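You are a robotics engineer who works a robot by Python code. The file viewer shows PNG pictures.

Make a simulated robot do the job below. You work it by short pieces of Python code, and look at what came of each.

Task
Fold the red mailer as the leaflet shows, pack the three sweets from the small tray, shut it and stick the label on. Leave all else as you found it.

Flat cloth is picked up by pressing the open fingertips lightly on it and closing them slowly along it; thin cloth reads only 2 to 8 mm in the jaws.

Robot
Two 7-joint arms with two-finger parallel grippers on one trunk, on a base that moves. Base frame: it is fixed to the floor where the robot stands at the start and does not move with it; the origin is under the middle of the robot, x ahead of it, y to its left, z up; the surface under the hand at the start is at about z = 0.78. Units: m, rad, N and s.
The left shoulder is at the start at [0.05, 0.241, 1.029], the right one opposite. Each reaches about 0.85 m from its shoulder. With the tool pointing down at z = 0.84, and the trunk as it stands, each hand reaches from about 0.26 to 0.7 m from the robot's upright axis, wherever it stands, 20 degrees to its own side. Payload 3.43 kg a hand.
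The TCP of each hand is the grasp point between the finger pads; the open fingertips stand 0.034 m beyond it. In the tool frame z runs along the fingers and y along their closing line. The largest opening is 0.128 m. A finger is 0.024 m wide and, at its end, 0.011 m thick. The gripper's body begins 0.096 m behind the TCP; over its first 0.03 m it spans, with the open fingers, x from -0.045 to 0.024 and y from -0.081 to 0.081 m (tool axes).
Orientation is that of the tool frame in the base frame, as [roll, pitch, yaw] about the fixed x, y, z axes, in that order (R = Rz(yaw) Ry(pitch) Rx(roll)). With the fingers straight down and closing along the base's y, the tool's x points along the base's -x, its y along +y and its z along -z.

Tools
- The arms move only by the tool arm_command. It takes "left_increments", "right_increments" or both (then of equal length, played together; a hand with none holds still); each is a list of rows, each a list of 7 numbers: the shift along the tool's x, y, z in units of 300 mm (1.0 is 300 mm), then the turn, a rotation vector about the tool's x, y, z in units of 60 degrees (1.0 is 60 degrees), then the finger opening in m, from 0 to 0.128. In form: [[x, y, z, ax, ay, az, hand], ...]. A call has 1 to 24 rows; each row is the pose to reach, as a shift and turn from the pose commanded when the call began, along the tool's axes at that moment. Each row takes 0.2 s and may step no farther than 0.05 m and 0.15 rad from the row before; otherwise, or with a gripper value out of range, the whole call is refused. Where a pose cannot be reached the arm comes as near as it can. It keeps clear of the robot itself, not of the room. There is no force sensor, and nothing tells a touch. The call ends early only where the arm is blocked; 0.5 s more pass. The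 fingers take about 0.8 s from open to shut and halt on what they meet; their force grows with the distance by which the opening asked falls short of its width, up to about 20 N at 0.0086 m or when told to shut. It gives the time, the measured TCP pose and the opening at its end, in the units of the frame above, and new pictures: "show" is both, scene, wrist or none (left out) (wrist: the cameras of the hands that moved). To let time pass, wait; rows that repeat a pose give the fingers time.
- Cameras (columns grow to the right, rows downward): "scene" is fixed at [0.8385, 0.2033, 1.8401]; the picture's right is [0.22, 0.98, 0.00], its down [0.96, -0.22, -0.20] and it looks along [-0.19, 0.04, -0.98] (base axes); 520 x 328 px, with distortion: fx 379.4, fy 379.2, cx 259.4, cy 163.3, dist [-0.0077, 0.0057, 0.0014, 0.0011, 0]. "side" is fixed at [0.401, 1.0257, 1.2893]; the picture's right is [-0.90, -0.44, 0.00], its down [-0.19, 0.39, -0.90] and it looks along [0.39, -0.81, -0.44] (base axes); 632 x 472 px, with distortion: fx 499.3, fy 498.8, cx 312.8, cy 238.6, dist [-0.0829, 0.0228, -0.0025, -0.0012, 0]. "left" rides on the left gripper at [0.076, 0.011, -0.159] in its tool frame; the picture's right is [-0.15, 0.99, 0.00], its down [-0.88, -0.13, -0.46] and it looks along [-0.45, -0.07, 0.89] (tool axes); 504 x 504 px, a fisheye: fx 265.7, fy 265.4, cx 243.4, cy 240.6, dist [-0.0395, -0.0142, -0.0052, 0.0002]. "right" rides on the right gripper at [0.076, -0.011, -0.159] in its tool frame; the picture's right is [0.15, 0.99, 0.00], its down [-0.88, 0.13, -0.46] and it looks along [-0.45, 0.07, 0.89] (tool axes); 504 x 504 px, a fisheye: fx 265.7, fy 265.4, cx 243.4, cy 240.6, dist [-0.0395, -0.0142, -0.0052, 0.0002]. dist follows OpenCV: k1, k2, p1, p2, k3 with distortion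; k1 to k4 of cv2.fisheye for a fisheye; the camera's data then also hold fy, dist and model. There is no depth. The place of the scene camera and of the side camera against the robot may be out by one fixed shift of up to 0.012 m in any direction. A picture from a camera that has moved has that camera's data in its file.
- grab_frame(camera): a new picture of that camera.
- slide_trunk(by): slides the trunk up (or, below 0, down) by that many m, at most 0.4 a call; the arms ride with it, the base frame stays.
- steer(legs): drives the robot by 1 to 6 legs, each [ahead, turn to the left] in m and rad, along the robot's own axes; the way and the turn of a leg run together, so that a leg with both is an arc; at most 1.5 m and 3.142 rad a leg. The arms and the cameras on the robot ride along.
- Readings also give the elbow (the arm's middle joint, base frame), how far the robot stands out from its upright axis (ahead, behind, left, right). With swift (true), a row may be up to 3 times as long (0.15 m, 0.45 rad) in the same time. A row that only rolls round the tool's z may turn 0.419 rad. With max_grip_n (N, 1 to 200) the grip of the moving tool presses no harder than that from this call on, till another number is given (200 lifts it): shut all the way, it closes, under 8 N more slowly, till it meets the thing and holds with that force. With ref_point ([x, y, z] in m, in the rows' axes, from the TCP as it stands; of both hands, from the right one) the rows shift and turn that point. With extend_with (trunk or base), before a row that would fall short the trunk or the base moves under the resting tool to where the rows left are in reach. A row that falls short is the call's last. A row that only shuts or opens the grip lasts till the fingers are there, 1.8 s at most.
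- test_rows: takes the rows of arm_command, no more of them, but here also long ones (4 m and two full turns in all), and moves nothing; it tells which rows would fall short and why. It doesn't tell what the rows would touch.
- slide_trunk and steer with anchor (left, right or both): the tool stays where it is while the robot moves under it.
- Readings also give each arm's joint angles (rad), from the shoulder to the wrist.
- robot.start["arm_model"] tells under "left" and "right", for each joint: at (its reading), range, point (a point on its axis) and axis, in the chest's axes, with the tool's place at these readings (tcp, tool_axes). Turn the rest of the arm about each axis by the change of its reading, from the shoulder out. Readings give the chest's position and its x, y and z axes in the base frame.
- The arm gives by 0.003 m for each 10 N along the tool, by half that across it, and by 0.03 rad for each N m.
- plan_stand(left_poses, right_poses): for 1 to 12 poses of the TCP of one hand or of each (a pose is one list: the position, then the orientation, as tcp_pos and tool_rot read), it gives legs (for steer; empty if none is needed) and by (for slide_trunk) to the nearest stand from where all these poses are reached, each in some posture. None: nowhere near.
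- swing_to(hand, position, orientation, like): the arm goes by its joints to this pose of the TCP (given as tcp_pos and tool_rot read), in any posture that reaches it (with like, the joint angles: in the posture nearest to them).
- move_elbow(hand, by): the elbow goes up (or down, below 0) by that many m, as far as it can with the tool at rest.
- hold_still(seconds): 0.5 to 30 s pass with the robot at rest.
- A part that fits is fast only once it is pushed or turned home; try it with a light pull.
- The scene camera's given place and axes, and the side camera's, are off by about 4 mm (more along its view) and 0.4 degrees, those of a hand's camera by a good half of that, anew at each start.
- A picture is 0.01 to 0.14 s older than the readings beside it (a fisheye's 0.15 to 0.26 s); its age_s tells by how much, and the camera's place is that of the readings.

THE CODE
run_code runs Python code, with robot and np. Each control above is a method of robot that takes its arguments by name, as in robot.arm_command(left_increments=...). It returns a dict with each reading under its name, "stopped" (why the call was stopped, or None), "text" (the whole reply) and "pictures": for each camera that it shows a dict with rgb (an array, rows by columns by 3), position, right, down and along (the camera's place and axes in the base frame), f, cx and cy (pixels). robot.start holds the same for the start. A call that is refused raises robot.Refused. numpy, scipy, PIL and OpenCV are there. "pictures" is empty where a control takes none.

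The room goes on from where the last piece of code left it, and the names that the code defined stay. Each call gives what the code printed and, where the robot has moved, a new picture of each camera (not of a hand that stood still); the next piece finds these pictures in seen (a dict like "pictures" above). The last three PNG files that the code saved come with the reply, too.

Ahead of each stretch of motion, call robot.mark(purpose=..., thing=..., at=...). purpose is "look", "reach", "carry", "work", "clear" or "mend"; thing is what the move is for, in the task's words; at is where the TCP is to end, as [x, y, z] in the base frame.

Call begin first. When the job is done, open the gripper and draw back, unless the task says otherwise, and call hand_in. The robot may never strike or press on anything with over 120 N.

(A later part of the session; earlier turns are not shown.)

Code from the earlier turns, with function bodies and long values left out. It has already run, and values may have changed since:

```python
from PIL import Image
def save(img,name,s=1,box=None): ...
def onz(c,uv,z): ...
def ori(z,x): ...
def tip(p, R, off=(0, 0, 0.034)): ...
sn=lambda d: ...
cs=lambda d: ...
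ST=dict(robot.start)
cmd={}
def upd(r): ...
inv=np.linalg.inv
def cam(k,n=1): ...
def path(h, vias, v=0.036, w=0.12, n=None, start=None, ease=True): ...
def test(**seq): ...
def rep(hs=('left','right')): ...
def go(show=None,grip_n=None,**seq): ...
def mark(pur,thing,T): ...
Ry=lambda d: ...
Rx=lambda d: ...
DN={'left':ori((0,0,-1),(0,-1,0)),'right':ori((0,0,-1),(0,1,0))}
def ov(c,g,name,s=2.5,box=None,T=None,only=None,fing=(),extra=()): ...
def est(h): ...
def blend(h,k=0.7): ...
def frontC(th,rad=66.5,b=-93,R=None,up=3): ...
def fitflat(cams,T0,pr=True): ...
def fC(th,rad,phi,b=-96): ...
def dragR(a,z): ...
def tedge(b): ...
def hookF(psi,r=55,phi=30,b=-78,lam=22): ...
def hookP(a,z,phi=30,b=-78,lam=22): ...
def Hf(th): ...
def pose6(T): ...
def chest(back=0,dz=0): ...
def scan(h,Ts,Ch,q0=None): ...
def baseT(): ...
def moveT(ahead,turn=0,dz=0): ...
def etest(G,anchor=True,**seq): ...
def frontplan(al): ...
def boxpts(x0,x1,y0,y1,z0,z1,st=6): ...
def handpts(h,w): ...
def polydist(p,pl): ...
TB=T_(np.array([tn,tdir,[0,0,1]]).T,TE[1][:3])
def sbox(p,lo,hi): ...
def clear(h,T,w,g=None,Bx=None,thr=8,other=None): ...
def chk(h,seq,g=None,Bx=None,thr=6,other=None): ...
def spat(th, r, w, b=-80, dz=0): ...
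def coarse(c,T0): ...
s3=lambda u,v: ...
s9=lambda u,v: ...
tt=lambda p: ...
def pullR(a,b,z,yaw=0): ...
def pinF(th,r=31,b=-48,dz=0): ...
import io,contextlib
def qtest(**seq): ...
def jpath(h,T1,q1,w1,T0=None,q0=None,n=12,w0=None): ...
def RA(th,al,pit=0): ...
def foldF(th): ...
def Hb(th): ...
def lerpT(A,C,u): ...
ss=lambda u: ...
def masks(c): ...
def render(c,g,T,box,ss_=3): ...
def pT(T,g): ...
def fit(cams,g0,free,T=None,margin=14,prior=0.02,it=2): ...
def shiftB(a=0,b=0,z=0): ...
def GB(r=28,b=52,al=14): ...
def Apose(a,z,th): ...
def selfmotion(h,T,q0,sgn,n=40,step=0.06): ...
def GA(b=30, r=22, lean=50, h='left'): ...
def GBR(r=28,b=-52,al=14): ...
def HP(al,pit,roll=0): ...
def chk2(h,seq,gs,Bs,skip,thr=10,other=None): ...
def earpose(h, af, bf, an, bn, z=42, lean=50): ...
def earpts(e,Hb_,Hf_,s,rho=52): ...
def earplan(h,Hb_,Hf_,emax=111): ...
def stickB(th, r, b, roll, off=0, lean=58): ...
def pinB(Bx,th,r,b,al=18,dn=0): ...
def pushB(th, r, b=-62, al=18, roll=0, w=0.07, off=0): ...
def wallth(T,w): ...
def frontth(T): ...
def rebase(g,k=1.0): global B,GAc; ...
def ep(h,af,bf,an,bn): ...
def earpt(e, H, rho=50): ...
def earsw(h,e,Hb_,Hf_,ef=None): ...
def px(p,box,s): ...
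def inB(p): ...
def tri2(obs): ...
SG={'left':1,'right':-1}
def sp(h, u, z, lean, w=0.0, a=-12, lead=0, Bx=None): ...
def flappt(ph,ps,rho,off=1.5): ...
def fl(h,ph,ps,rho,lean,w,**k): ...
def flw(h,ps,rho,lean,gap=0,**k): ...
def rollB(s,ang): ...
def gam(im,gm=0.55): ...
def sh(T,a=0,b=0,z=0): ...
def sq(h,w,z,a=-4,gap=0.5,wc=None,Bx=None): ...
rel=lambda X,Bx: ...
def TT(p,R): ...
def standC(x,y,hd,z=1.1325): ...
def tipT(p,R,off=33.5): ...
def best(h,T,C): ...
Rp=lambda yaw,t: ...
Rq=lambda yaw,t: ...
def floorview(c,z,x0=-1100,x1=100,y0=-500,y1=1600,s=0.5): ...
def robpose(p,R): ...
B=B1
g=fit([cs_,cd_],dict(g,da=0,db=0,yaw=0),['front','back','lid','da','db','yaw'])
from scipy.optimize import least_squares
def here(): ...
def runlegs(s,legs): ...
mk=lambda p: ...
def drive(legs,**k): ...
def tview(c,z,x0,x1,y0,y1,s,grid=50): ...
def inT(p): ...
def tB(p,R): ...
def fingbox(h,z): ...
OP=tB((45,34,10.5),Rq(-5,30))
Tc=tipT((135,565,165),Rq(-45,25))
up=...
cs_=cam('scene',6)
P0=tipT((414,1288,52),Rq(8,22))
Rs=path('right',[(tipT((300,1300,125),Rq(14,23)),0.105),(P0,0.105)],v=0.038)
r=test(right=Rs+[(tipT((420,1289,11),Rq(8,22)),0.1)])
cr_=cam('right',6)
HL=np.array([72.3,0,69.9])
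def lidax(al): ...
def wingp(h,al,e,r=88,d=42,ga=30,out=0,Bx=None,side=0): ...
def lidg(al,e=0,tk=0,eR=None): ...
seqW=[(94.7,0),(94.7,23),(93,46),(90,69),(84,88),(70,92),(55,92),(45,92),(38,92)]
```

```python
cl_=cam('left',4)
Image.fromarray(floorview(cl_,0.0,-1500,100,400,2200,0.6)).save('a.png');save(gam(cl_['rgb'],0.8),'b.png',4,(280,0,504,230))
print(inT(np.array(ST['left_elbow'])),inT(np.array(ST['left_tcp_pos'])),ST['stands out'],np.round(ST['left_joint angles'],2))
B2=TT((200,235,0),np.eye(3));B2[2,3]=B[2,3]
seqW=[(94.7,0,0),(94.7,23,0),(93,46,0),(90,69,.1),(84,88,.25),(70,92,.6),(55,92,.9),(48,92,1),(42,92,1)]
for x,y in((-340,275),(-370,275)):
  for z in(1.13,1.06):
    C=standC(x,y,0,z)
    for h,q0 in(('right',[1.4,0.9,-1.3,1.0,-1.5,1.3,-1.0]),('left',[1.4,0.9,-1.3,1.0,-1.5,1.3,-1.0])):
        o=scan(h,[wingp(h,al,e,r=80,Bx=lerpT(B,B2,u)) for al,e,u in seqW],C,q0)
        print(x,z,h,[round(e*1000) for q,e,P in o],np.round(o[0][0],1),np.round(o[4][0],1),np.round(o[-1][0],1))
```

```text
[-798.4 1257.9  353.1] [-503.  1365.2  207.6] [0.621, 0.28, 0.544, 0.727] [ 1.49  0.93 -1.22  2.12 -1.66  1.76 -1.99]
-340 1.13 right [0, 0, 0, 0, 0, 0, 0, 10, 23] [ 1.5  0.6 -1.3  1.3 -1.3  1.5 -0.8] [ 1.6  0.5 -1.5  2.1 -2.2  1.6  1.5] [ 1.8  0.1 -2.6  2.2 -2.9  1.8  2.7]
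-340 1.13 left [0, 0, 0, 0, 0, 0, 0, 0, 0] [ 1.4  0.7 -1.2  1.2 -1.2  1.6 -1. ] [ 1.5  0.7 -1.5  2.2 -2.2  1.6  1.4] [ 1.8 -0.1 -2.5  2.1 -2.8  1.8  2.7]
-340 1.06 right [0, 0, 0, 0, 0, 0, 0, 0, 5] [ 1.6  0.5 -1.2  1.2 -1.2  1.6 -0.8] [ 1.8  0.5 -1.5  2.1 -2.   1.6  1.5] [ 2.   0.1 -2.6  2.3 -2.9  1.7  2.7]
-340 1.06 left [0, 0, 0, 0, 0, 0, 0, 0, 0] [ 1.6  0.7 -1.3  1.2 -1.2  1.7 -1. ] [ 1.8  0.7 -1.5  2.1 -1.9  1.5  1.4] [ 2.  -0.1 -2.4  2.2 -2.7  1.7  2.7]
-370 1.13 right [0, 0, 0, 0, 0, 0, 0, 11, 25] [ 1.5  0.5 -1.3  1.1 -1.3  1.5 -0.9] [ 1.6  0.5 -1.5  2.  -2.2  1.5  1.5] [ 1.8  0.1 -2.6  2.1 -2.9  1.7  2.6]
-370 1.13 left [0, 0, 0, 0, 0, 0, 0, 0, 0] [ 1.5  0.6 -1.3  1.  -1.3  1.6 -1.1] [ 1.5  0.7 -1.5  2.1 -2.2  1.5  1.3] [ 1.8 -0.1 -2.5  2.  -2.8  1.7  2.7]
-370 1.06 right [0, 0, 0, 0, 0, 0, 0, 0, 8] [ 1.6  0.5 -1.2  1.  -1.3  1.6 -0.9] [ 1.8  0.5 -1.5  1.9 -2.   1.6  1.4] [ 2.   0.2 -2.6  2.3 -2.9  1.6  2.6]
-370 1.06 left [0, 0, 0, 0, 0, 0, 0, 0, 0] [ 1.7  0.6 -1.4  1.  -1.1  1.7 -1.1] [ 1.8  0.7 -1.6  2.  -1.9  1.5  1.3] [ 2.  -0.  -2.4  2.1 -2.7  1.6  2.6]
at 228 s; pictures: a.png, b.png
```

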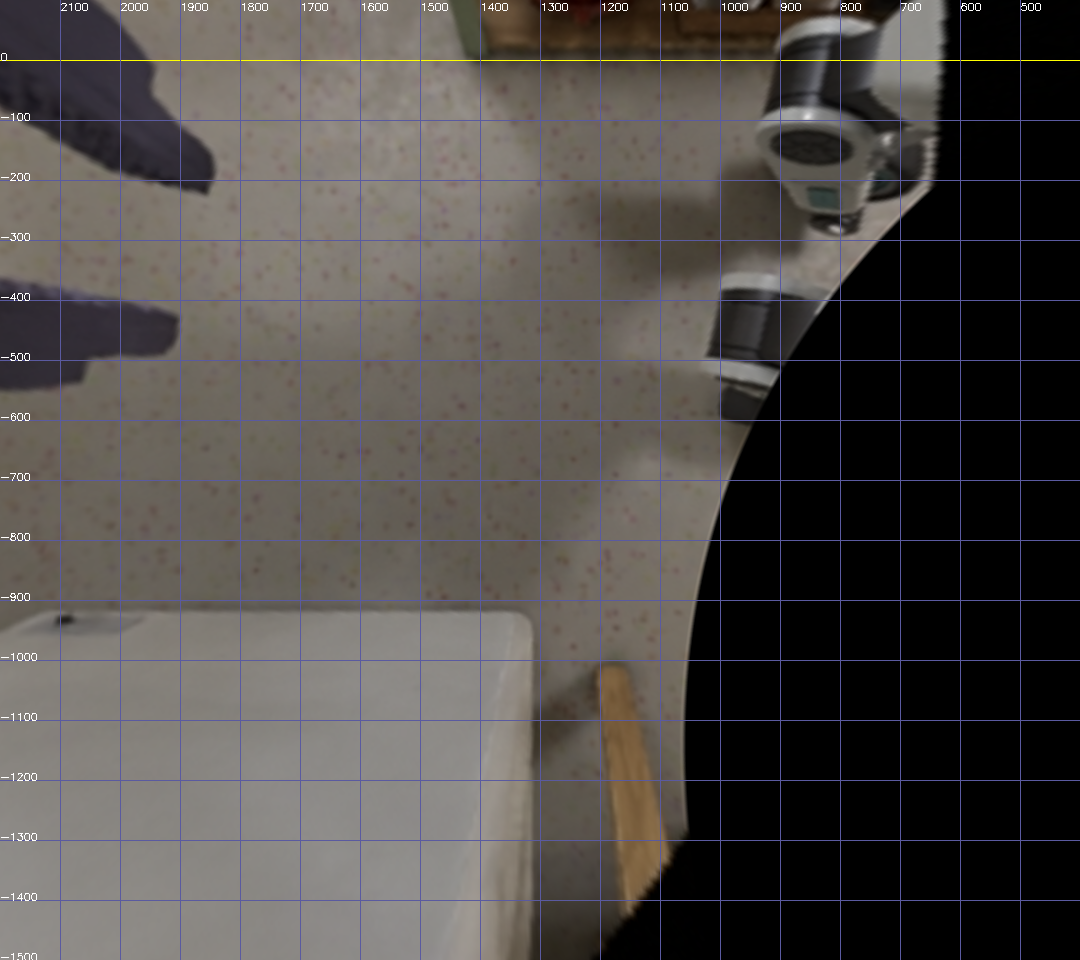

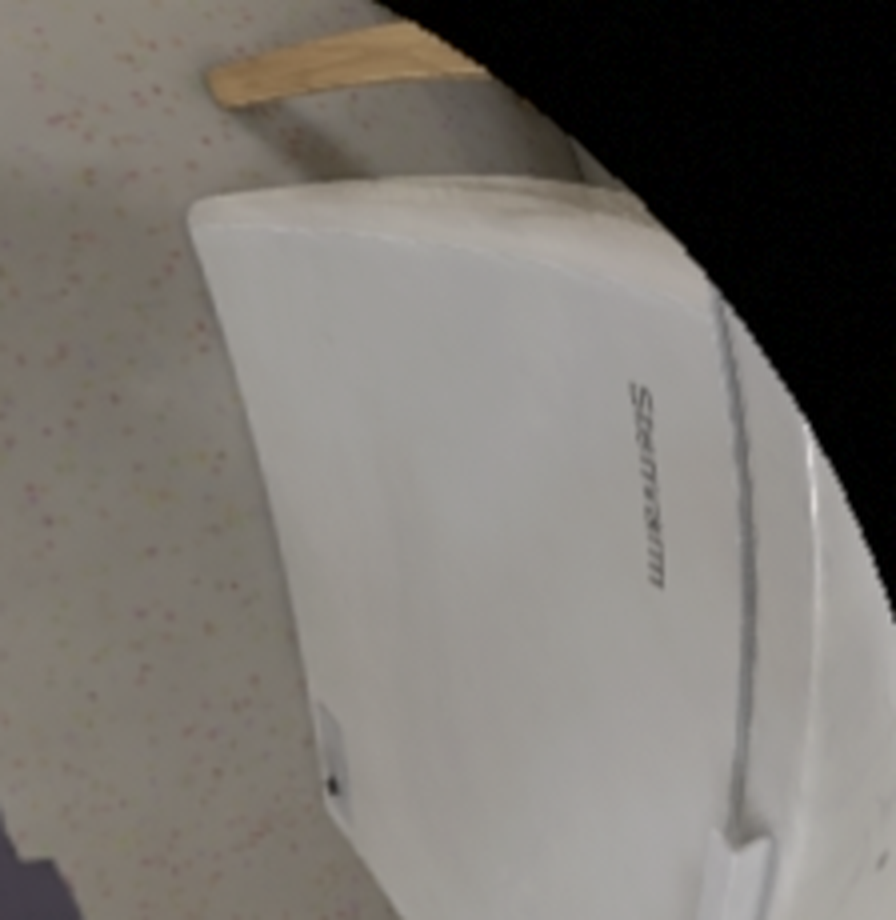

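```python
B2=TT((205,215,0),np.eye(3));B2[2,3]=B[2,3]
seqW=[(94.7,0,0),(94.7,23,0),(93,46,0),(90,69,.1),(84,88,.3),(70,92,.7),(55,92,.95),(48,92,1),(43,92,1)]
for x,y,z in((-360,255,1.05),(-360,255,1.0),(-360,230,1.05)):
    C=standC(x,y,0,z)
    for h,q0 in(('right',[1.4,0.9,-1.3,1.0,-1.5,1.3,-1.0]),('left',[1.4,0.9,-1.3,1.0,-1.5,1.3,-1.0])):
        o=scan(h,[wingp(h,al,e,r=80,Bx=lerpT(B,B2,u)) for al,e,u in seqW],C,q0)
        print(x,y,z,h,[round(e*1000) for q,e,P in o],np.round(o[0][0],1),np.round(o[4][0],1),np.round(o[-1][0],1))
PG=tipT((423,1293.5,10.5),Rq(9.8,22))
Rs=path('right',[(tipT((421,1293,30),Rq(9.8,22)),0.103),(PG,0.103)],n=4)+[(PG,0.078)]
mark('reach','purple sweet',PG);go(right=Rs)
cr_=cam('right',3);save(cr_['rgb'],'a.png',4,(130,120,450,280))
Rb=baseT();TRr=robpose((435,-215,160),Rq(-65,22))
up=path('right',[(tipT((415,1291,50),Rq(9.8,22)),0.078),(tipT((300,1282,130),Rq(10,22)),0.078),(TRr,0.078)],v=0.036)
test(right=up);chk('right',up[2:],None,thr=20,other=(cmd['left'],0.03))
```

```text
-360 255 1.05 right [0, 0, 0, 0, 0, 0, 0, 0, 2] [ 1.6  0.4 -1.2  1.1 -1.3  1.6 -0.8] [ 1.8  0.5 -1.5  1.9 -1.9  1.6  1.4] [ 2.1  0.2 -2.6  2.3 -2.9  1.6  2.6]
-360 255 1.05 left [0, 0, 0, 0, 0, 0, 0, 0, 0] [ 1.7  0.7 -1.4  1.  -1.1  1.7 -1.1] [ 1.9  0.7 -1.6  2.  -1.9  1.4  1.3] [ 2.   0.  -2.4  2.1 -2.7  1.6  2.6]
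-360 255 1.0 right [0, 0, 0, 0, 0, 0, 0, 0, 0] [ 1.7  0.4 -1.3  1.  -1.2  1.7 -0.8] [ 2.   0.5 -1.6  1.9 -1.8  1.5  1.4] [ 2.1  0.4 -2.4  2.4 -2.9  1.6  2.4]
-360 255 1.0 left [0, 0, 0, 0, 0, 0, 0, 0, 0] [ 1.8  0.6 -1.5  0.9 -1.   1.8 -1.1] [ 2.2  0.7 -1.8  2.  -1.7  1.4  1.3] [ 2.1  0.1 -2.3  2.2 -2.6  1.6  2.5]
-360 230 1.05 right [0, 0, 0, 0, 0, 0, 0, 0, 0] [ 1.6  0.4 -1.2  1.1 -1.3  1.6 -0.8] [ 1.8  0.4 -1.5  1.9 -1.9  1.6  1.5] [ 2.   0.2 -2.5  2.3 -2.8  1.6  2.5]
-360 230 1.05 left [0, 0, 0, 0, 0, 0, 0, 0, 0] [ 1.7  0.7 -1.4  1.  -1.1  1.7 -1.2] [ 1.9  0.8 -1.7  2.1 -1.9  1.4  1.3] [ 2.   0.1 -2.4  2.2 -2.8  1.6  2.6]
right tcp [279.7 969.1  43.2] err [-0.8 -1.3  1.6] rot [-0.  0. -0.] w 0.0895 q [ 1.37  0.8  -1.61  0.31 -1.7   1.09 -2.38] elb [-16. 747. 320.]
TEST 18 every row is in reach
at 230 s; pictures: scene, right, side, a.png
```

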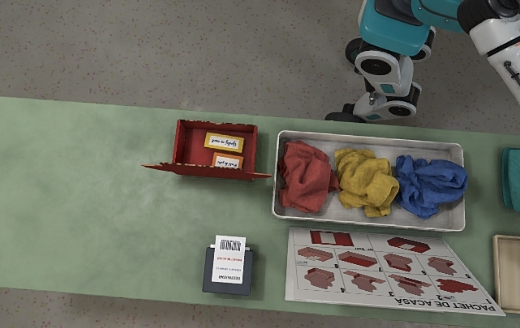

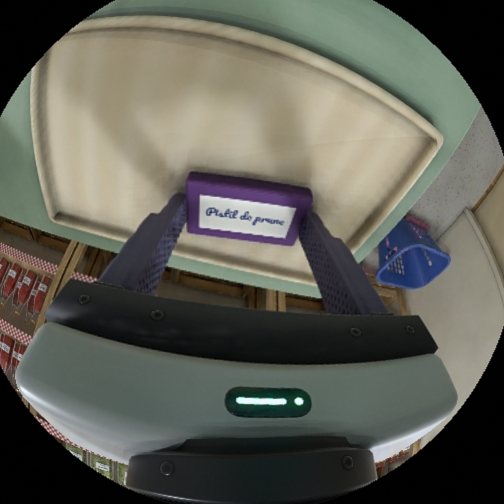

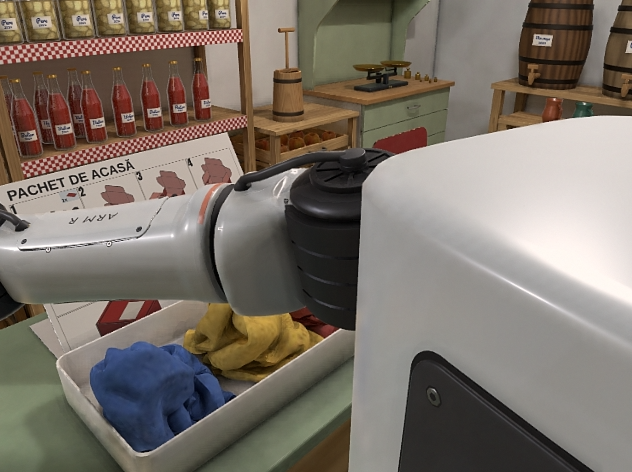

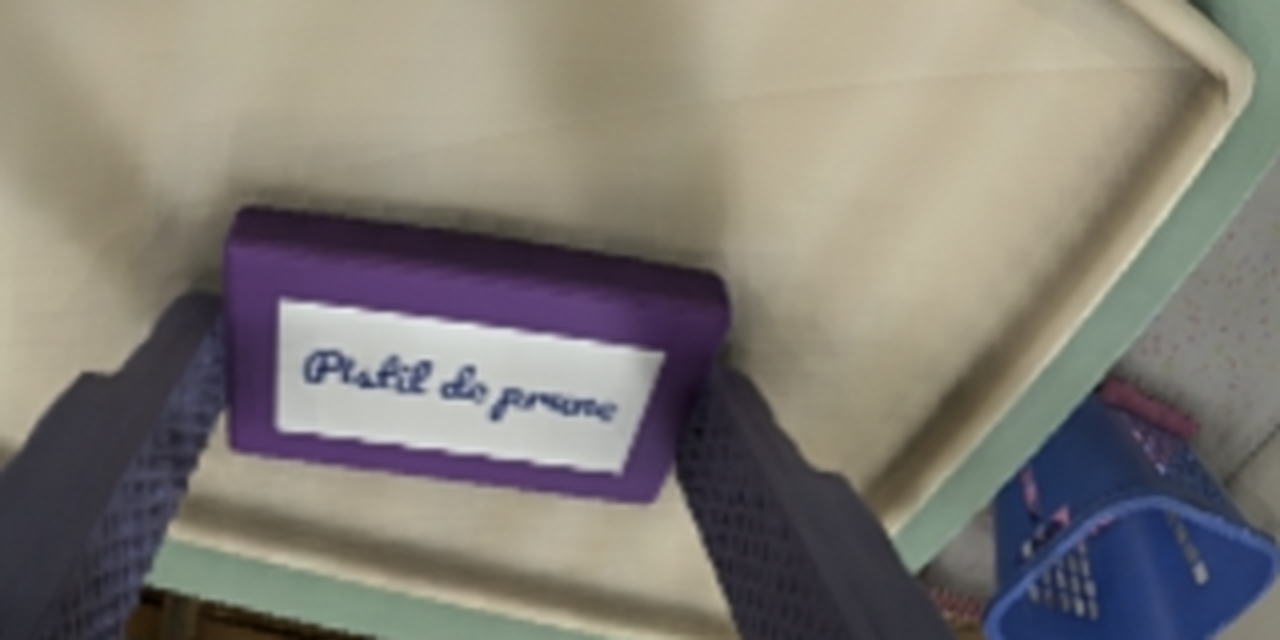

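```python
cr_=cam('right',6);Mh=est('right')
P=np.array([onz(cr_,px(p,(130,120),4),TB[2,3]+0.019) for p in[(227,243),(728,318),(655,502),(232,450)]])
print(np.round([inT(p) for p in P],1),inT(P.mean(0)),inT((Mh@[0,0,.0335,1])[:3]))
TRr=robpose((435,-215,215),Rq(-65,22))
up=path('right',[(tipT((412,1291,50),Rq(9.8,22)),0.078),(tipT((300,1282,150),Rq(10,22)),0.078),(TRr,0.078)],v=0.036)
r=test(right=up);assert 'every' in r['text']
mark('carry','purple sweet',tB((-3,-69,9),Rq(-90,22)))
go(right=up)
assert ST['right_gripper_width']>0.087
goal=np.array([-0.358,0.235,0.0])
mk=lambda p:[[-0.12,p[0]],[p[1],0.0],[p[2],-here()[2]-p[0]]]
sol=least_squares(lambda p:np.r_[(runlegs(here(),mk(p))[-1]-goal)[:2],0.1*(p[2]-0.055)],[0.23,-0.6,0.06]).x
legs=[[round(float(a),3),round(float(b),3)] for a,b in mk(sol)];print(here(),legs,np.round(runlegs(here(),legs),3),ST['stands out'])
```

```text
[[ 396.4 1244.9   19. ]
 [ 382.2 1330.4   19. ]
 [ 431.7 1339.9   19. ]
 [ 447.6 1254.3   19. ]] [ 414.5 1292.4   19. ] [ 421.7 1292.9   11.5]
TEST 19 every row is in reach
right tcp [-221.6  952.1  247.8] err [-2.1 -0.3  1.7] rot [ 0.   0.1 -0.1] w 0.0888 q [ 2.08  0.61 -1.83  1.95 -1.43  1.75 -0.76] elb [-60. 765. 492.]
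[-0.38634641  0.90445262  1.33933981] [[-0.12, 0.243], [-0.586, 0.0], [0.055, -1.582]] [[-0.399  0.785  1.582]
 [-0.393  0.2    1.582]
 [-0.358  0.235  0.   ]] [0.491, 0.28, 0.543, 0.468]
at 234 s; pictures: scene, right, side
```

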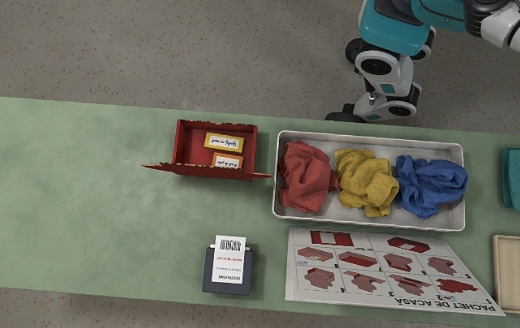

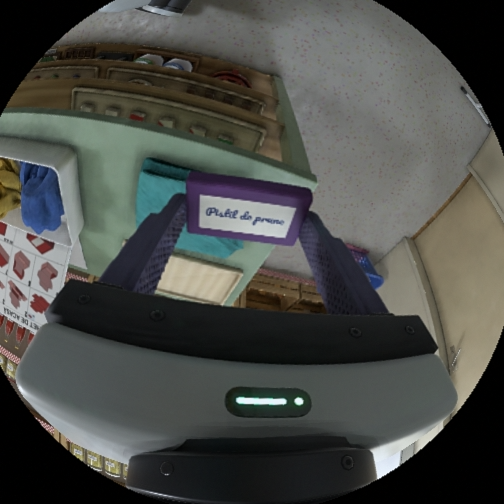

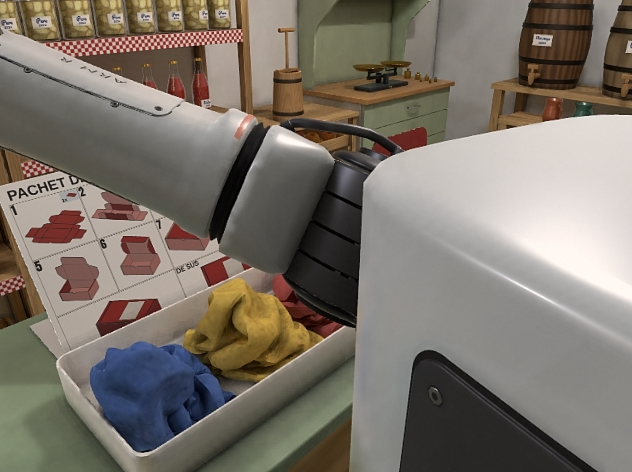

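```python
drive(legs)
cs_=cam('scene',4);cd_=cam('side',4);cl_=cam('left',3);cr_=cam('right',3)
g1=fit([cs_,cd_],dict(g,da=0,db=0,yaw=0),['back','lid','da','db','yaw'])
g2=fit([cl_,cr_],dict(g1),['da','db','yaw'])
ov(cl_,g2,'a.png',2,T=pT(B,g2));ov(cs_,g1,'b.png',4,(60,40,330,210),T=pT(B,g1),fing=['left','right'])
```

```text
t: 242.0
left_tcp_pos: [0.5596, 0.2681, 0.9865]
left_tool_rot: [3.14, 0.208, 2.838]
left_gripper_width: 0.0301
left_joint angles: [1.489, 0.929, -1.216, 2.117, -1.658, 1.763, -1.99]
left_elbow: [0.474, 0.5696, 1.134]
right_tcp_pos: [0.4394, -0.1357, 1.0287]
right_tool_rot: [-3.141, 0.388, 1.698]
right_gripper_width: 0.0888
right_joint angles: [2.079, 0.613, -1.826, 1.946, -1.433, 1.758, -0.757]
ri
left ride err [-0.8 -3.4 -0.9]
right ride err [-2.8 -0.5  1.4]
at [-3.624e+02  2.286e+02  1.000e-01]
{'back': 87.0, 'lid': -1.4, 'da': 0.1, 'db': 0.8, 'yaw': -0.0}
{'da': 0.4, 'db': 6.0, 'yaw': -0.0}
at 242 s; pictures: scene, right, left, side, a.png, b.png
```

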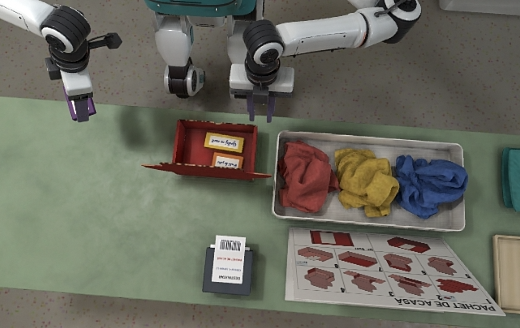

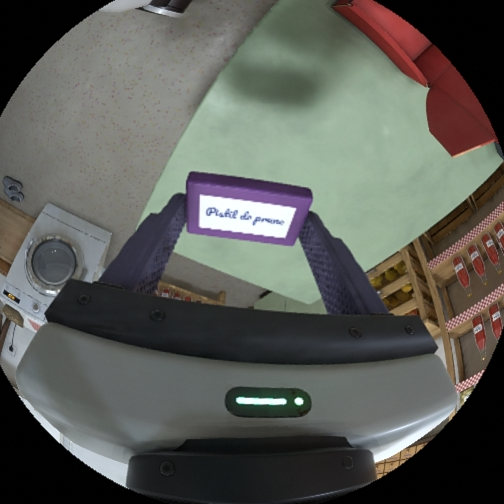

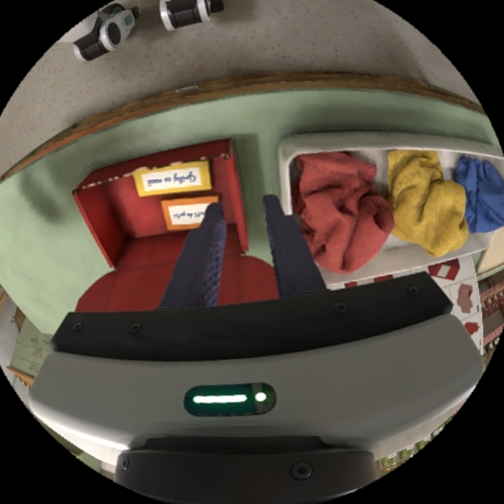

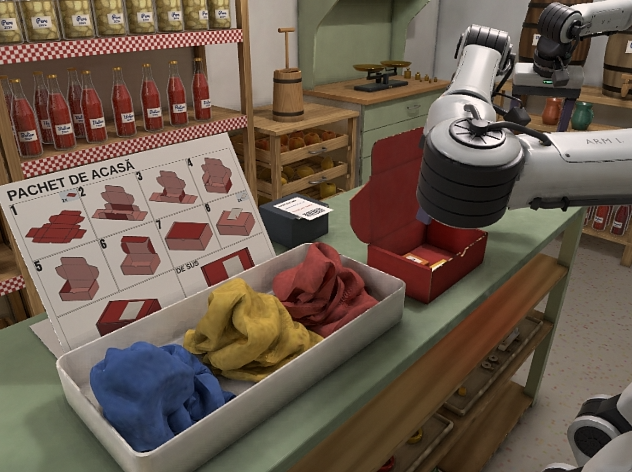

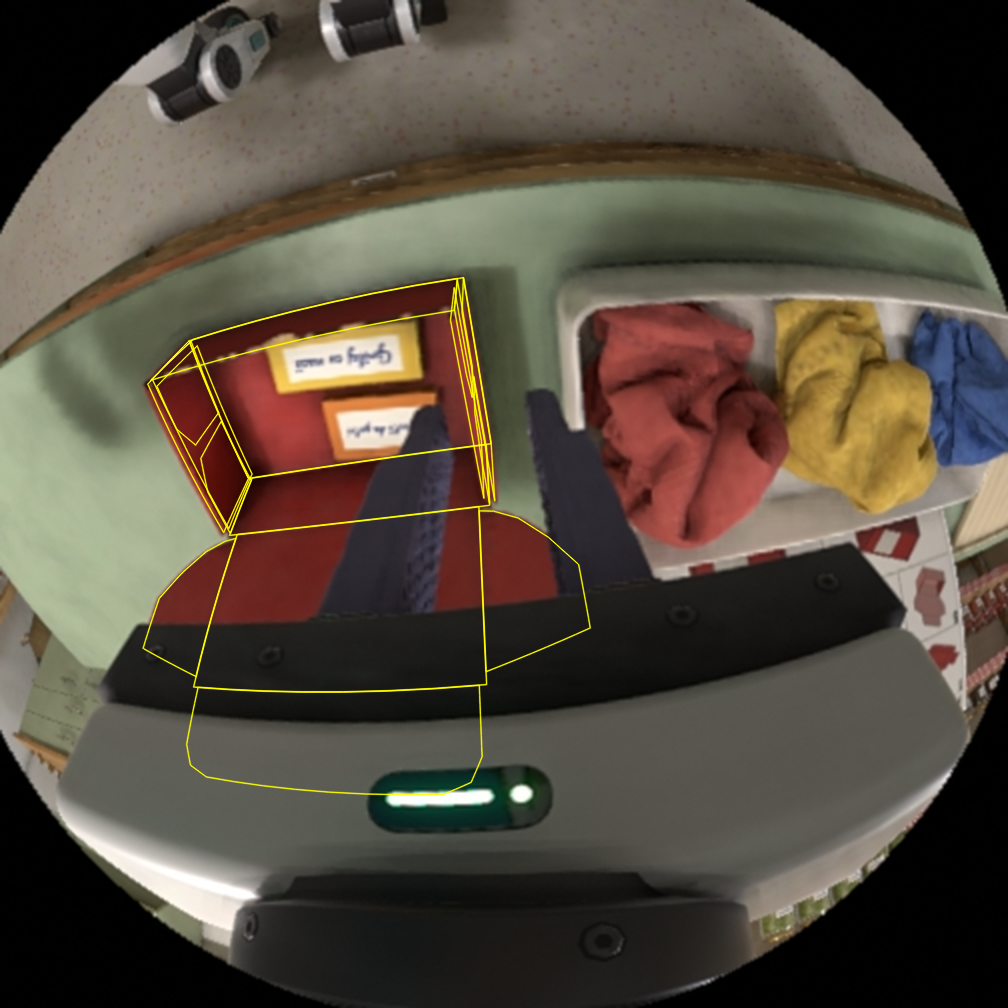

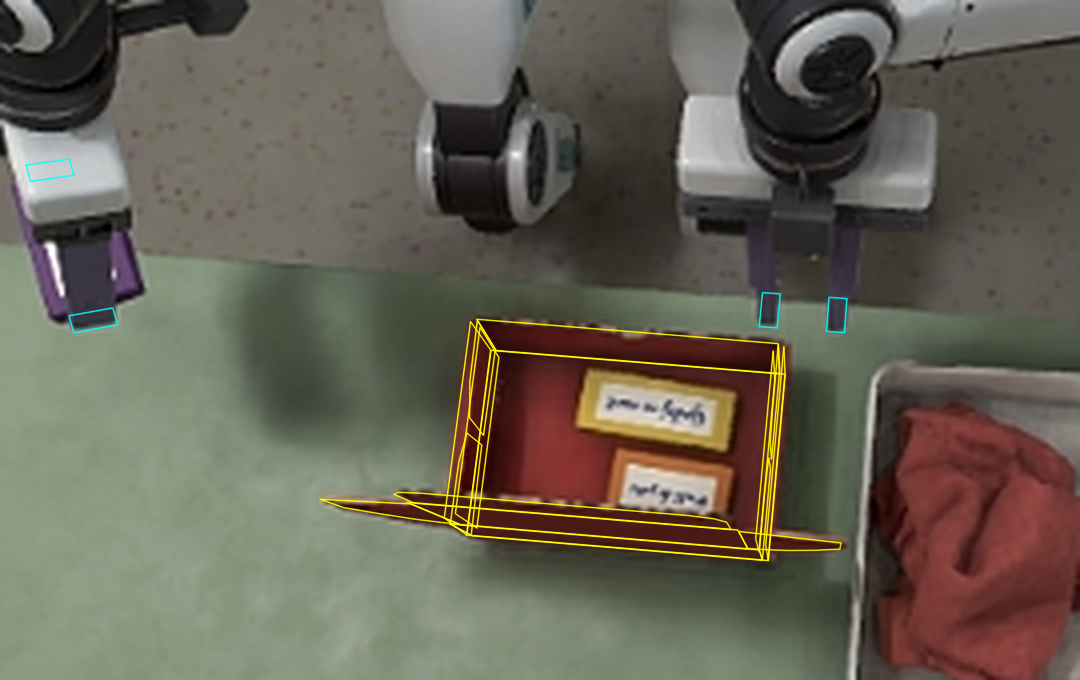

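```python
g.update(back=86.9,lid=-1.5,da=0.2,db=1.2,yaw=0);rebase(g);g['front']=88.3
B2=TT((205,215,0),np.eye(3));B2[2,3]=B[2,3]
RP=Ry(-2.5)@Rq(-90,22);DZ=95
PH=tB((-4,-72,90),RP);PP=tB((-2,-72,9.5),RP)
LH=wingp('left',94.7,0,r=80,out=52)
Ls=path('left',[(sh(wingp('left',94.7,0,r=80,out=60),a=-50,z=DZ-10),0.03),(sh(LH,z=DZ),0.03)])
Rs=path('right',[(sh(PH,z=DZ),0.078)],n=len(Ls))
chk2('left',Ls,g,B,(),thr=15,other=Rs);chk2('right',Rs,g,B,(),thr=15,other=Ls)
test(left=Ls,right=Rs)
G=moveT(0,0,-DZ/1000)
etest(G,anchor=False,left=[(LH,0.03),(wingp('left',94.7,0,r=80),0.03)],right=[(PH,0.078),(PP,0.078)])
for T in(sh(PH,z=50),PH,PP): print(clear('right',T,0.093,g,thr=12,other=(wingp('left',94.7,0,r=80),0.03)))
```

```text
TEST 19 every row is in reach
TEST 2 every row is in reach
[]
[('body', 'lid', np.float64(8.4)), ('body', 'tuck', np.float64(8.4))]
[('f+', 'table', np.float64(6.6)), ('f+', 'floor', np.float64(3.6)), ('f+', 'back', np.float64(9.2)), ('f+', 'lid', np.float64(11.0)), ('f-', 'table', np.float64(2.1)), ('f-', 'floor', np.float64(-0.9)), ('f-', 'front', np.float64(0.3)), ('body', 'lid', np.float64(-0.0))]
at 242 s; pictures: scene, side
```

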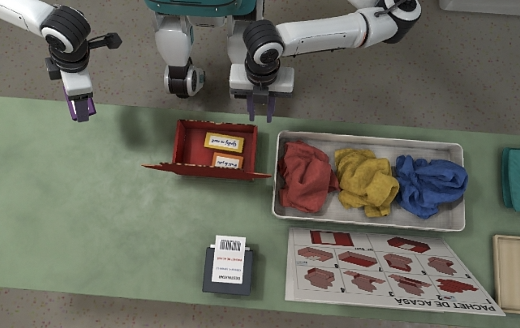

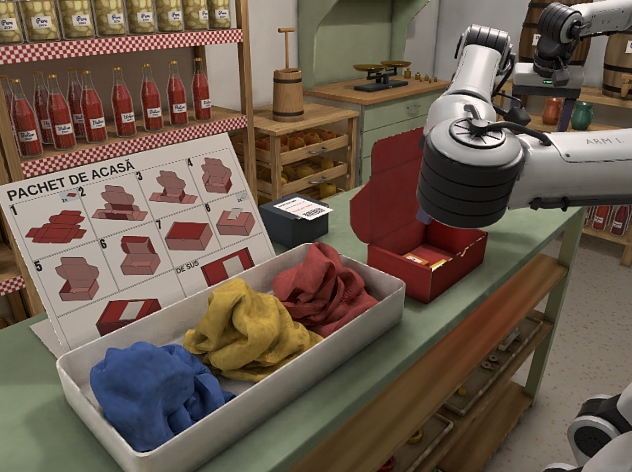

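```python
PP=tB((-1,-72,11.5),RP)
mark('carry','purple sweet',PP)
go(left=Ls,right=Rs)
def trunk(by,**k):
    z0=ST['chest position'][2];r=upd(robot.slide_trunk(by=by,**k));d=ST['chest position'][2]-z0;print('trunk',round(d,4),ST['chest position'])
    for h in cmd:
        E=est(h);P=sh(cmd[h],z=by*1000) if not k else cmd[h];print(h,np.round(B[:3,:3].T@(E[:3,3]-P[:3,3])*1000,1));cmd[h]=lerpT(P,E,0.6)
trunk(-DZ/1000)
cs_=cam('scene',4);cd_=cam('side',4);cl_=cam('left',4);cr_=cam('right',4)
ov(cl_,g,'a.png',2,fing=['left'],only=['wL','lid','tuck']);ov(cr_,g,'b.png',3,(60,40,460,330),fing=['right'],only=['front','iR','back','lid'])
Image.fromarray(tview(cr_,15,40,220,200,450,4,20)).save('c.png');rep()
```

```text
left tcp [ 84.7 178.4 316.7] err [-0.3 -2.4 -1.8] rot [-0.2  0.1 -0.1] w 0.0301 q [ 1.75  0.6  -1.29  0.72 -1.2   1.91 -1.26] elb [-181.  302.  416.]
right tcp [ -4.8 -60.2 215. ] err [ 0.5 -0.7 -1.1] rot [ 0.  -0.2  0.5] w 0.0888 q [ 1.88 -0.26 -1.81  0.93 -1.35  1.83 -0.44] elb [-153. -239.  448.]
trunk -0.0936 [0.0915, 0.1894, 1.0495]
left [-2.1 -2.5 -1. ]
right [-0.  -0.6  1.1]
left tcp [ 82.2 178.7 222.1] err [-1.4 -0.5 -0.8] rot [-0.  0. -0.] w 0.0301 q [ 1.76  0.61 -1.33  0.73 -1.17  1.9  -1.26] elb [-184.  305.  326.]
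right tcp [ -4.9 -60.9 123.2] err [ 0.5 -1.   1.5] rot [ 0.  -0.2 -0. ] w 0.0888 q [ 1.88 -0.27 -1.83  0.92 -1.33  1.82 -0.44] elb [-157. -238.  356.]
at 248 s; pictures: scene, right, left, side, a.png, b.png, c.png
```

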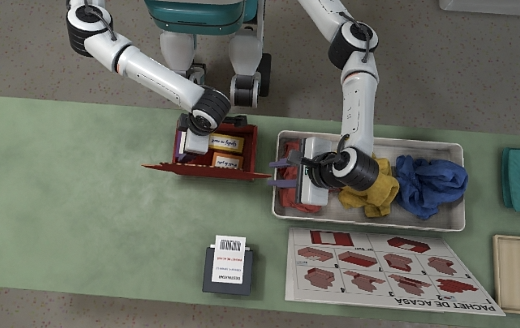

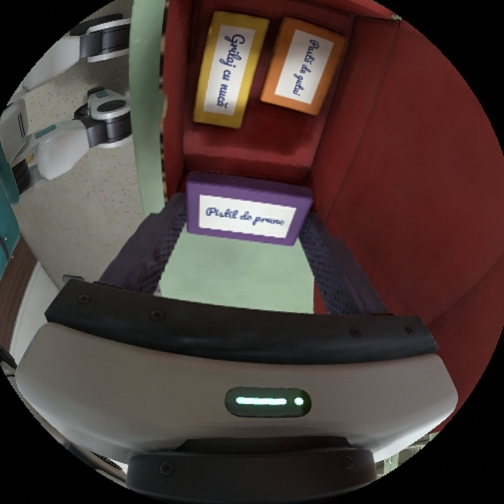

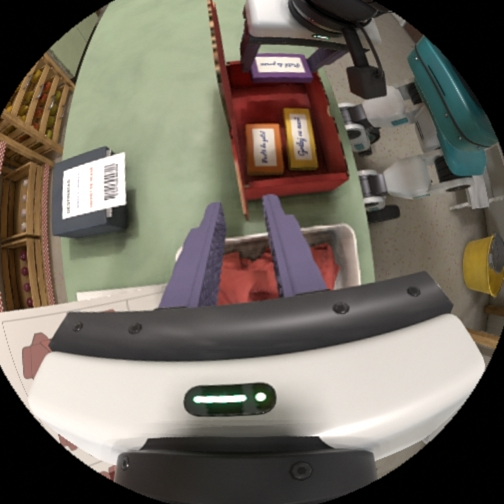

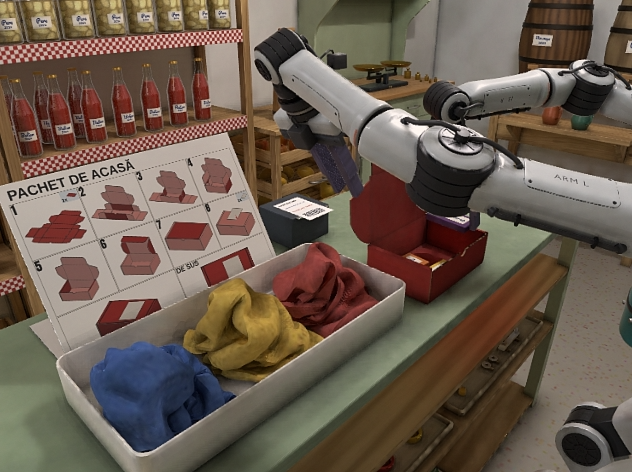

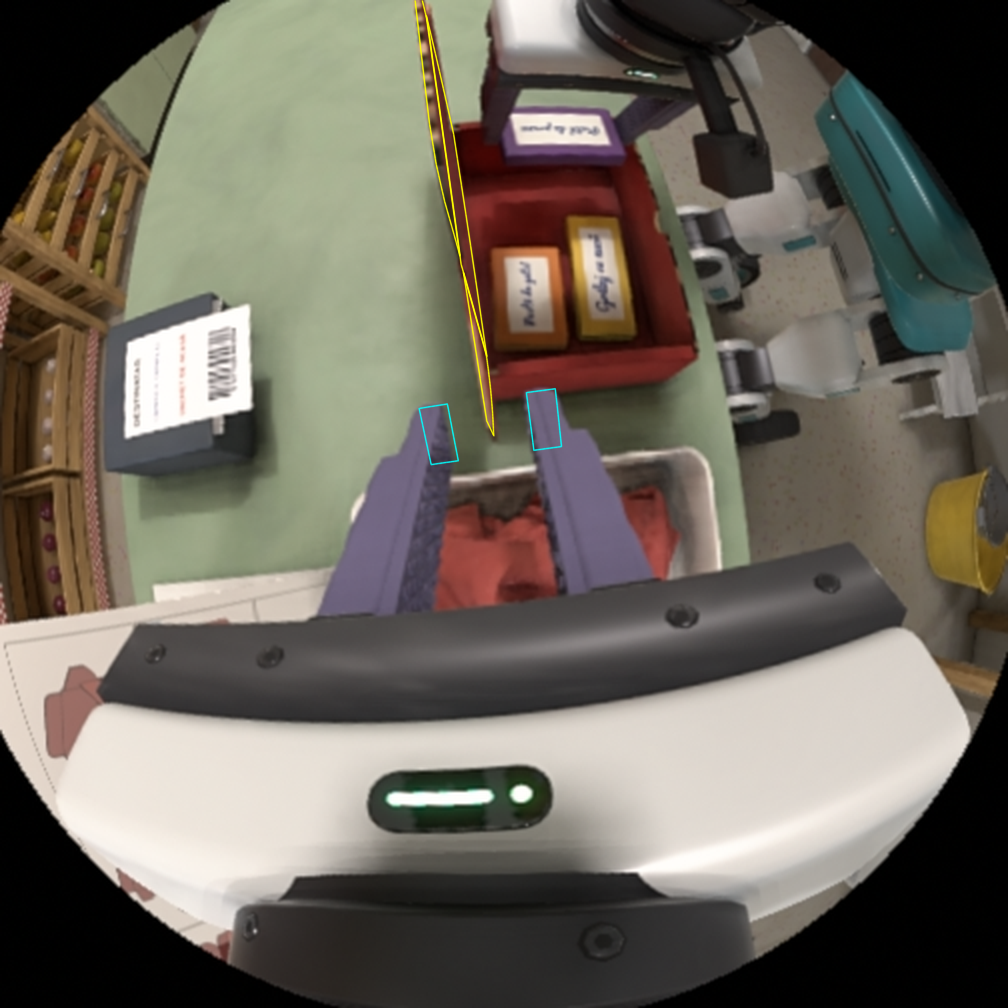

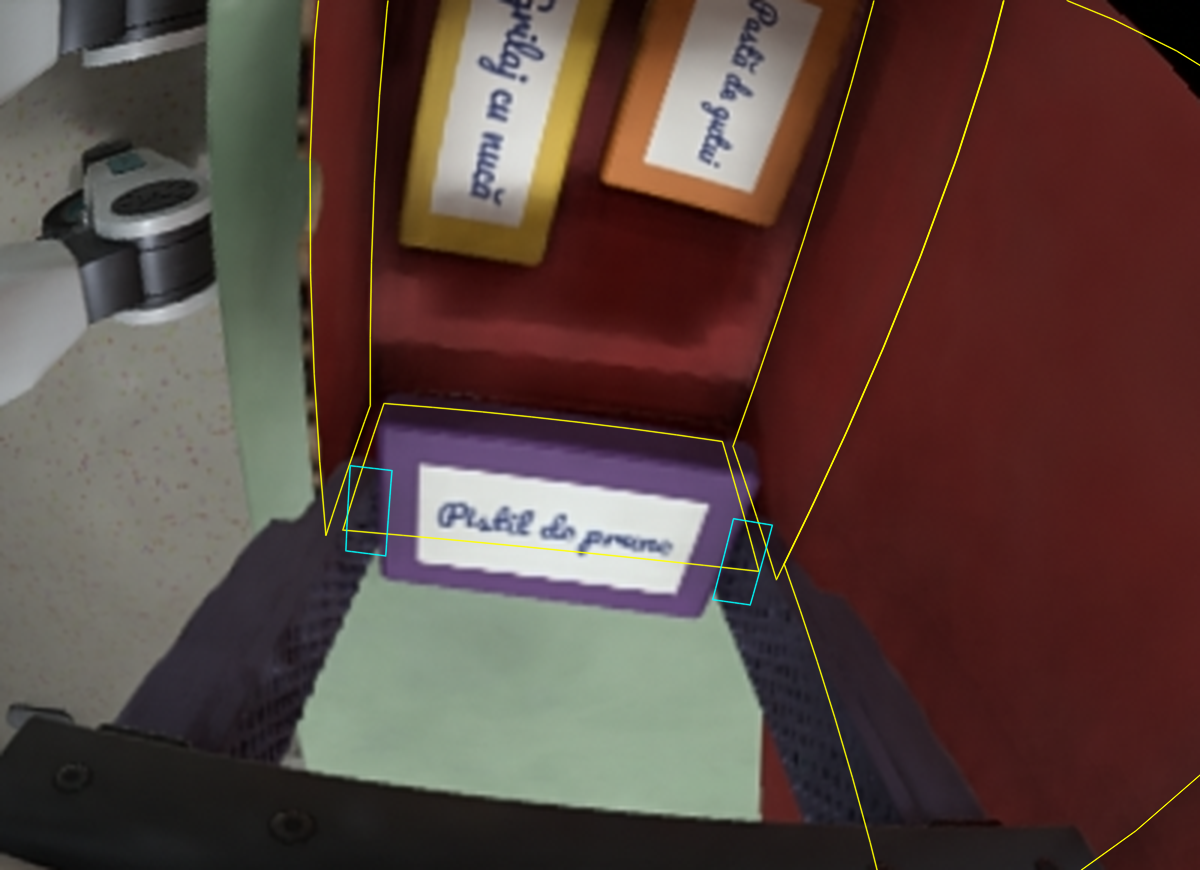

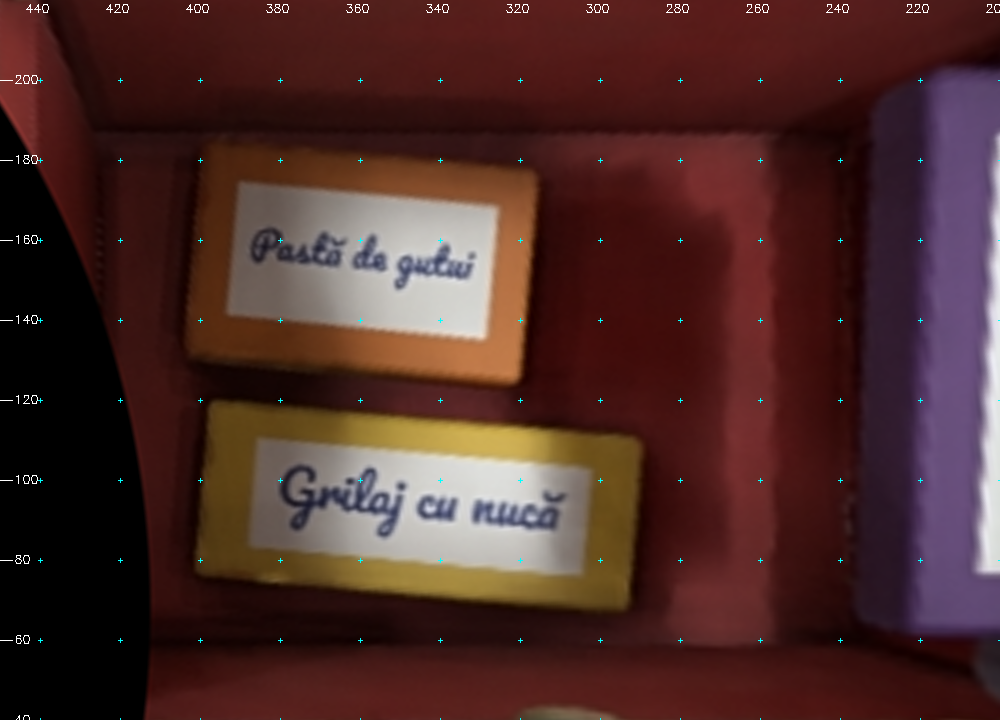

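```python
PP=tB((-1.5,-70,10.5),RP);LW=wingp('left',94.7,0,r=80)
Rs=path('right',[(tB((-2,-70,55),RP),0.078),(PP,0.078)],n=6);Ls=path('left',[(LW,0.024)],n=6)
go(right=Rs,left=Ls)
cr_=cam('right',3);cl_=cam('left',3)
save(np.hstack([gam(cl_['rgb'],.8),gam(cr_['rgb'],.8)]),'a.png',1.6)
```

```text
right tcp [ -3.1 -58.3  40.8] err [-0.3 -0.8 -0.8] rot [-0.2  0.5  0.2] w 0.0888 q [ 1.74 -0.29 -1.91  0.92 -1.39  1.71 -0.42] elb [-151. -233.  313.]
left tcp [ 80.8 153.4 176.8] err [-0.5 -1.4 -1.8] rot [-0.1  0.   0.2] w 0.0238 q [ 1.66  0.67 -1.32  0.92 -1.16  1.77 -1.17] elb [-187.  321.  300.]
at 250 s; pictures: scene, right, left, side, a.png
```

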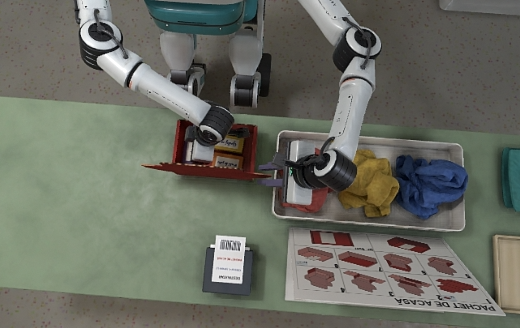

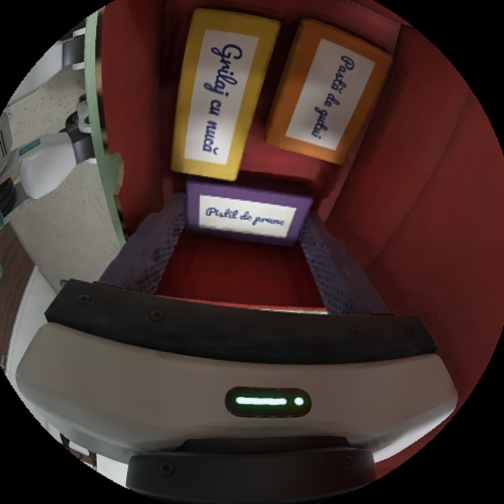

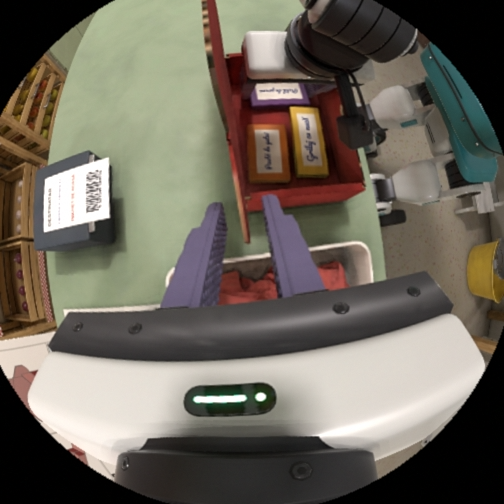

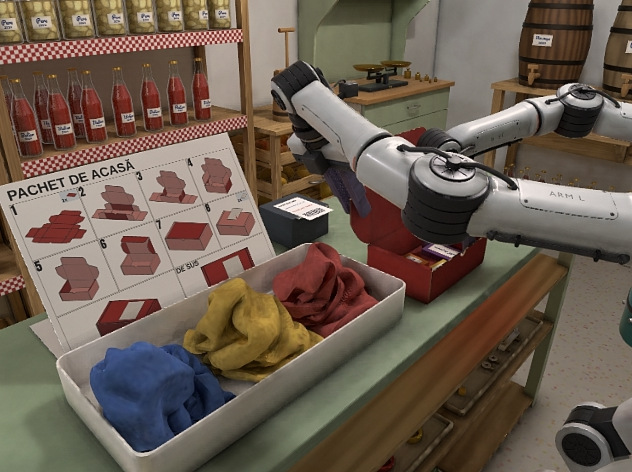

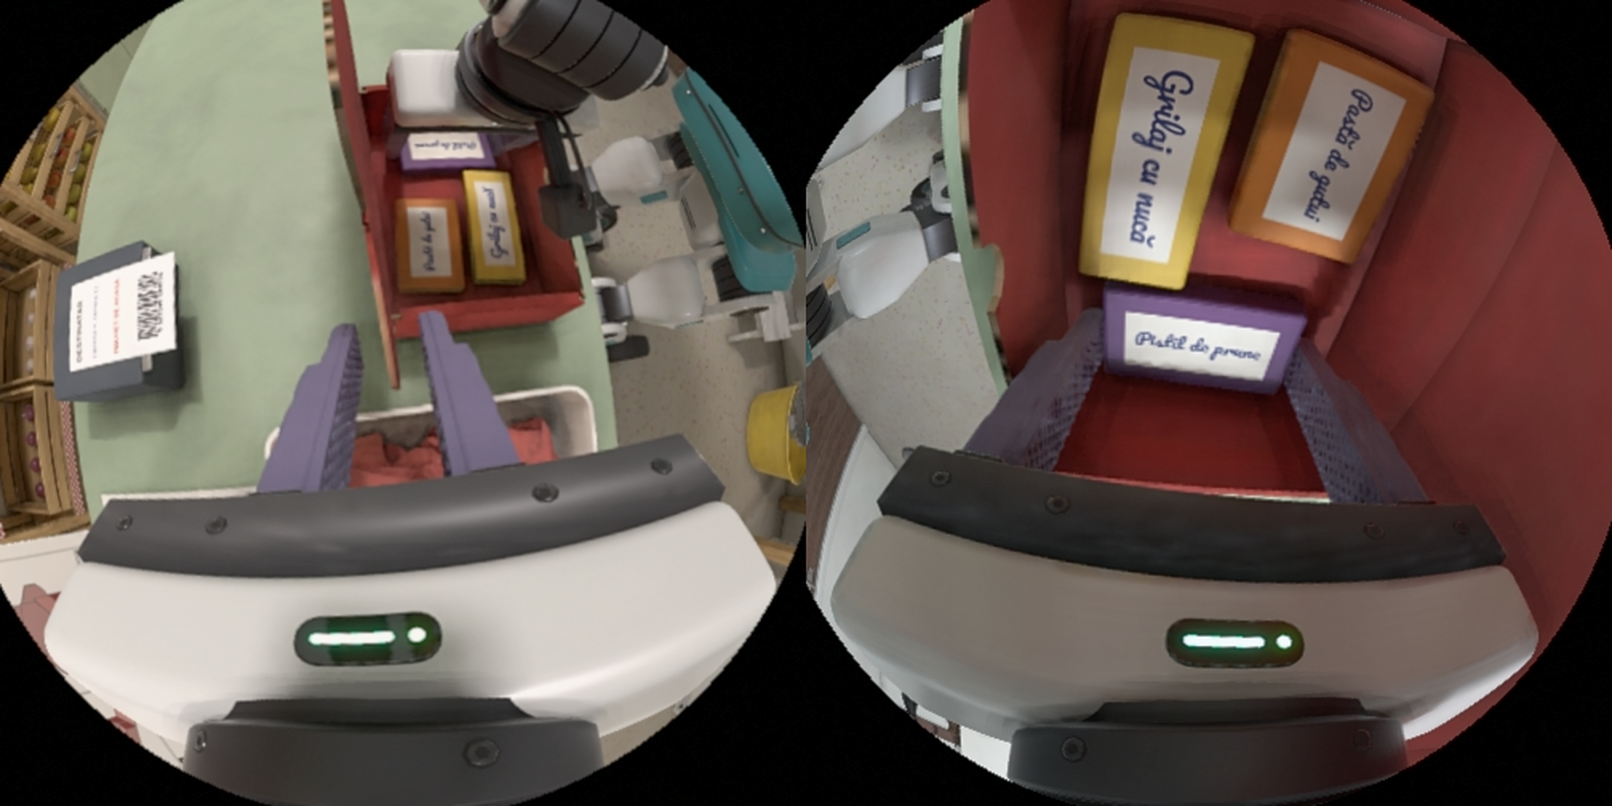

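```python
def tuckax(al,tk):
    rh,nh=lidax(al);t=cs(tk)*rh+sn(tk)*nh;no=sn(tk)*rh-cs(tk)*nh;return HL+134*rh,t,no
def tuckstick(al,tk,rho,b,R,off=0,h='right'):
    c,t,no=tuckax(al,tk);F=handpts(h,0.0);P=(np.vstack([F['f+'],F['f-']])-[0,0,33.5])@R.T
    p=c+rho*t+np.array([0,b,0]);m=(P@t+rho<=62)
    p=p+no*(1.5+off-(P[m]@no).min())
    return (tB(p,R),0.0)
RS=lambda tilt,lean:Ry(-tilt)@Rx(lean)@DN['right']
VT=[tuckstick(94.7,0,47,40,RS(18,40),off=7)]+[tuckstick(94.7,tk,rho,40,RS(ti,38)) for tk,rho,ti in((10,46,20),(30,44,20),(50,44,18),(70,44,15),(88,45,12),(104,46,8))]
above=sh(VT[0][0],a=-8,z=45)
up=[(PP,0.095)]+path('right',[(tB((-3,-68,55),RP),0.095),(tB((-6,-62,110),Ry(-3)@Rq(-90,18)),0.08),(tB((-2,-25,205),RS(10,8)),0.03),(tB((45,15,288),RS(16,30)),0.0),(above,0.0),VT[0]],start=(PP,0.095),v=0.038)
sw=path('right',VT[1:],start=VT[0],v=0.014);print(len(up),len(sw))
Lh=(LW,0.0)
chk2('right',up,g,B,('floor','table'),thr=8,other=Lh)
for (T,w),tk in zip(VT,(0,10,30,50,70,88,104)): print(tk,np.round((inv(B)@T)[:3,3]*1000),[(a,b,float(c)) for a,b,c in clear('right',T,0.001,lidg(94.7,0,tk),thr=12,other=Lh)])
test(right=up+sw)
o=scan('right',[T for T,w in up+sw],chest());print([round(e*1000) for q,e,P in o],np.round(o[len(up)][0],2))
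```

```text
16 9
right 0 f+/back:6.8 f-/front:-1.1 body/lid:-0.4
right 1 f-/front:-0.8 body/lid:2.2
right 2 f-/front:7.3 body/lid:5.5
right 15 f-/tuck:0.8
0 [106.  18. 273.] [('f-', 'tuck', 0.9)]
10 [ 87.  19. 276.] [('f+', 'tuck', 10.9), ('f-', 'tuck', -0.1)]
30 [ 67.  19. 274.] [('f+', 'tuck', 10.9), ('f-', 'tuck', -0.0)]
50 [ 54.  19. 270.] [('f+', 'tuck', 9.8), ('f-', 'tuck', -0.0)]
70 [ 43.  19. 261.] [('f+', 'tuck', 7.0), ('f-', 'tuck', -0.0)]
88 [ 35.  19. 247.] [('f+', 'tuck', 3.5), ('f-', 'tuck', 0.0)]
104 [ 33.  19. 232.] [('f+', 'tuck', 0.0), ('f-', 'tuck', 0.3)]
TEST 25 every row is in reach
[0, 0, 0, 0, 0, 0, 0, 0, 0, 0, 0, 0, 0, 0, 0, 0, 0, 0, 0, 0, 0, 0, 0, 0, 0] [ 1.88  0.12 -1.49  1.04 -1.18  1.11 -0.75]
at 250 s; pictures: scene, side
```

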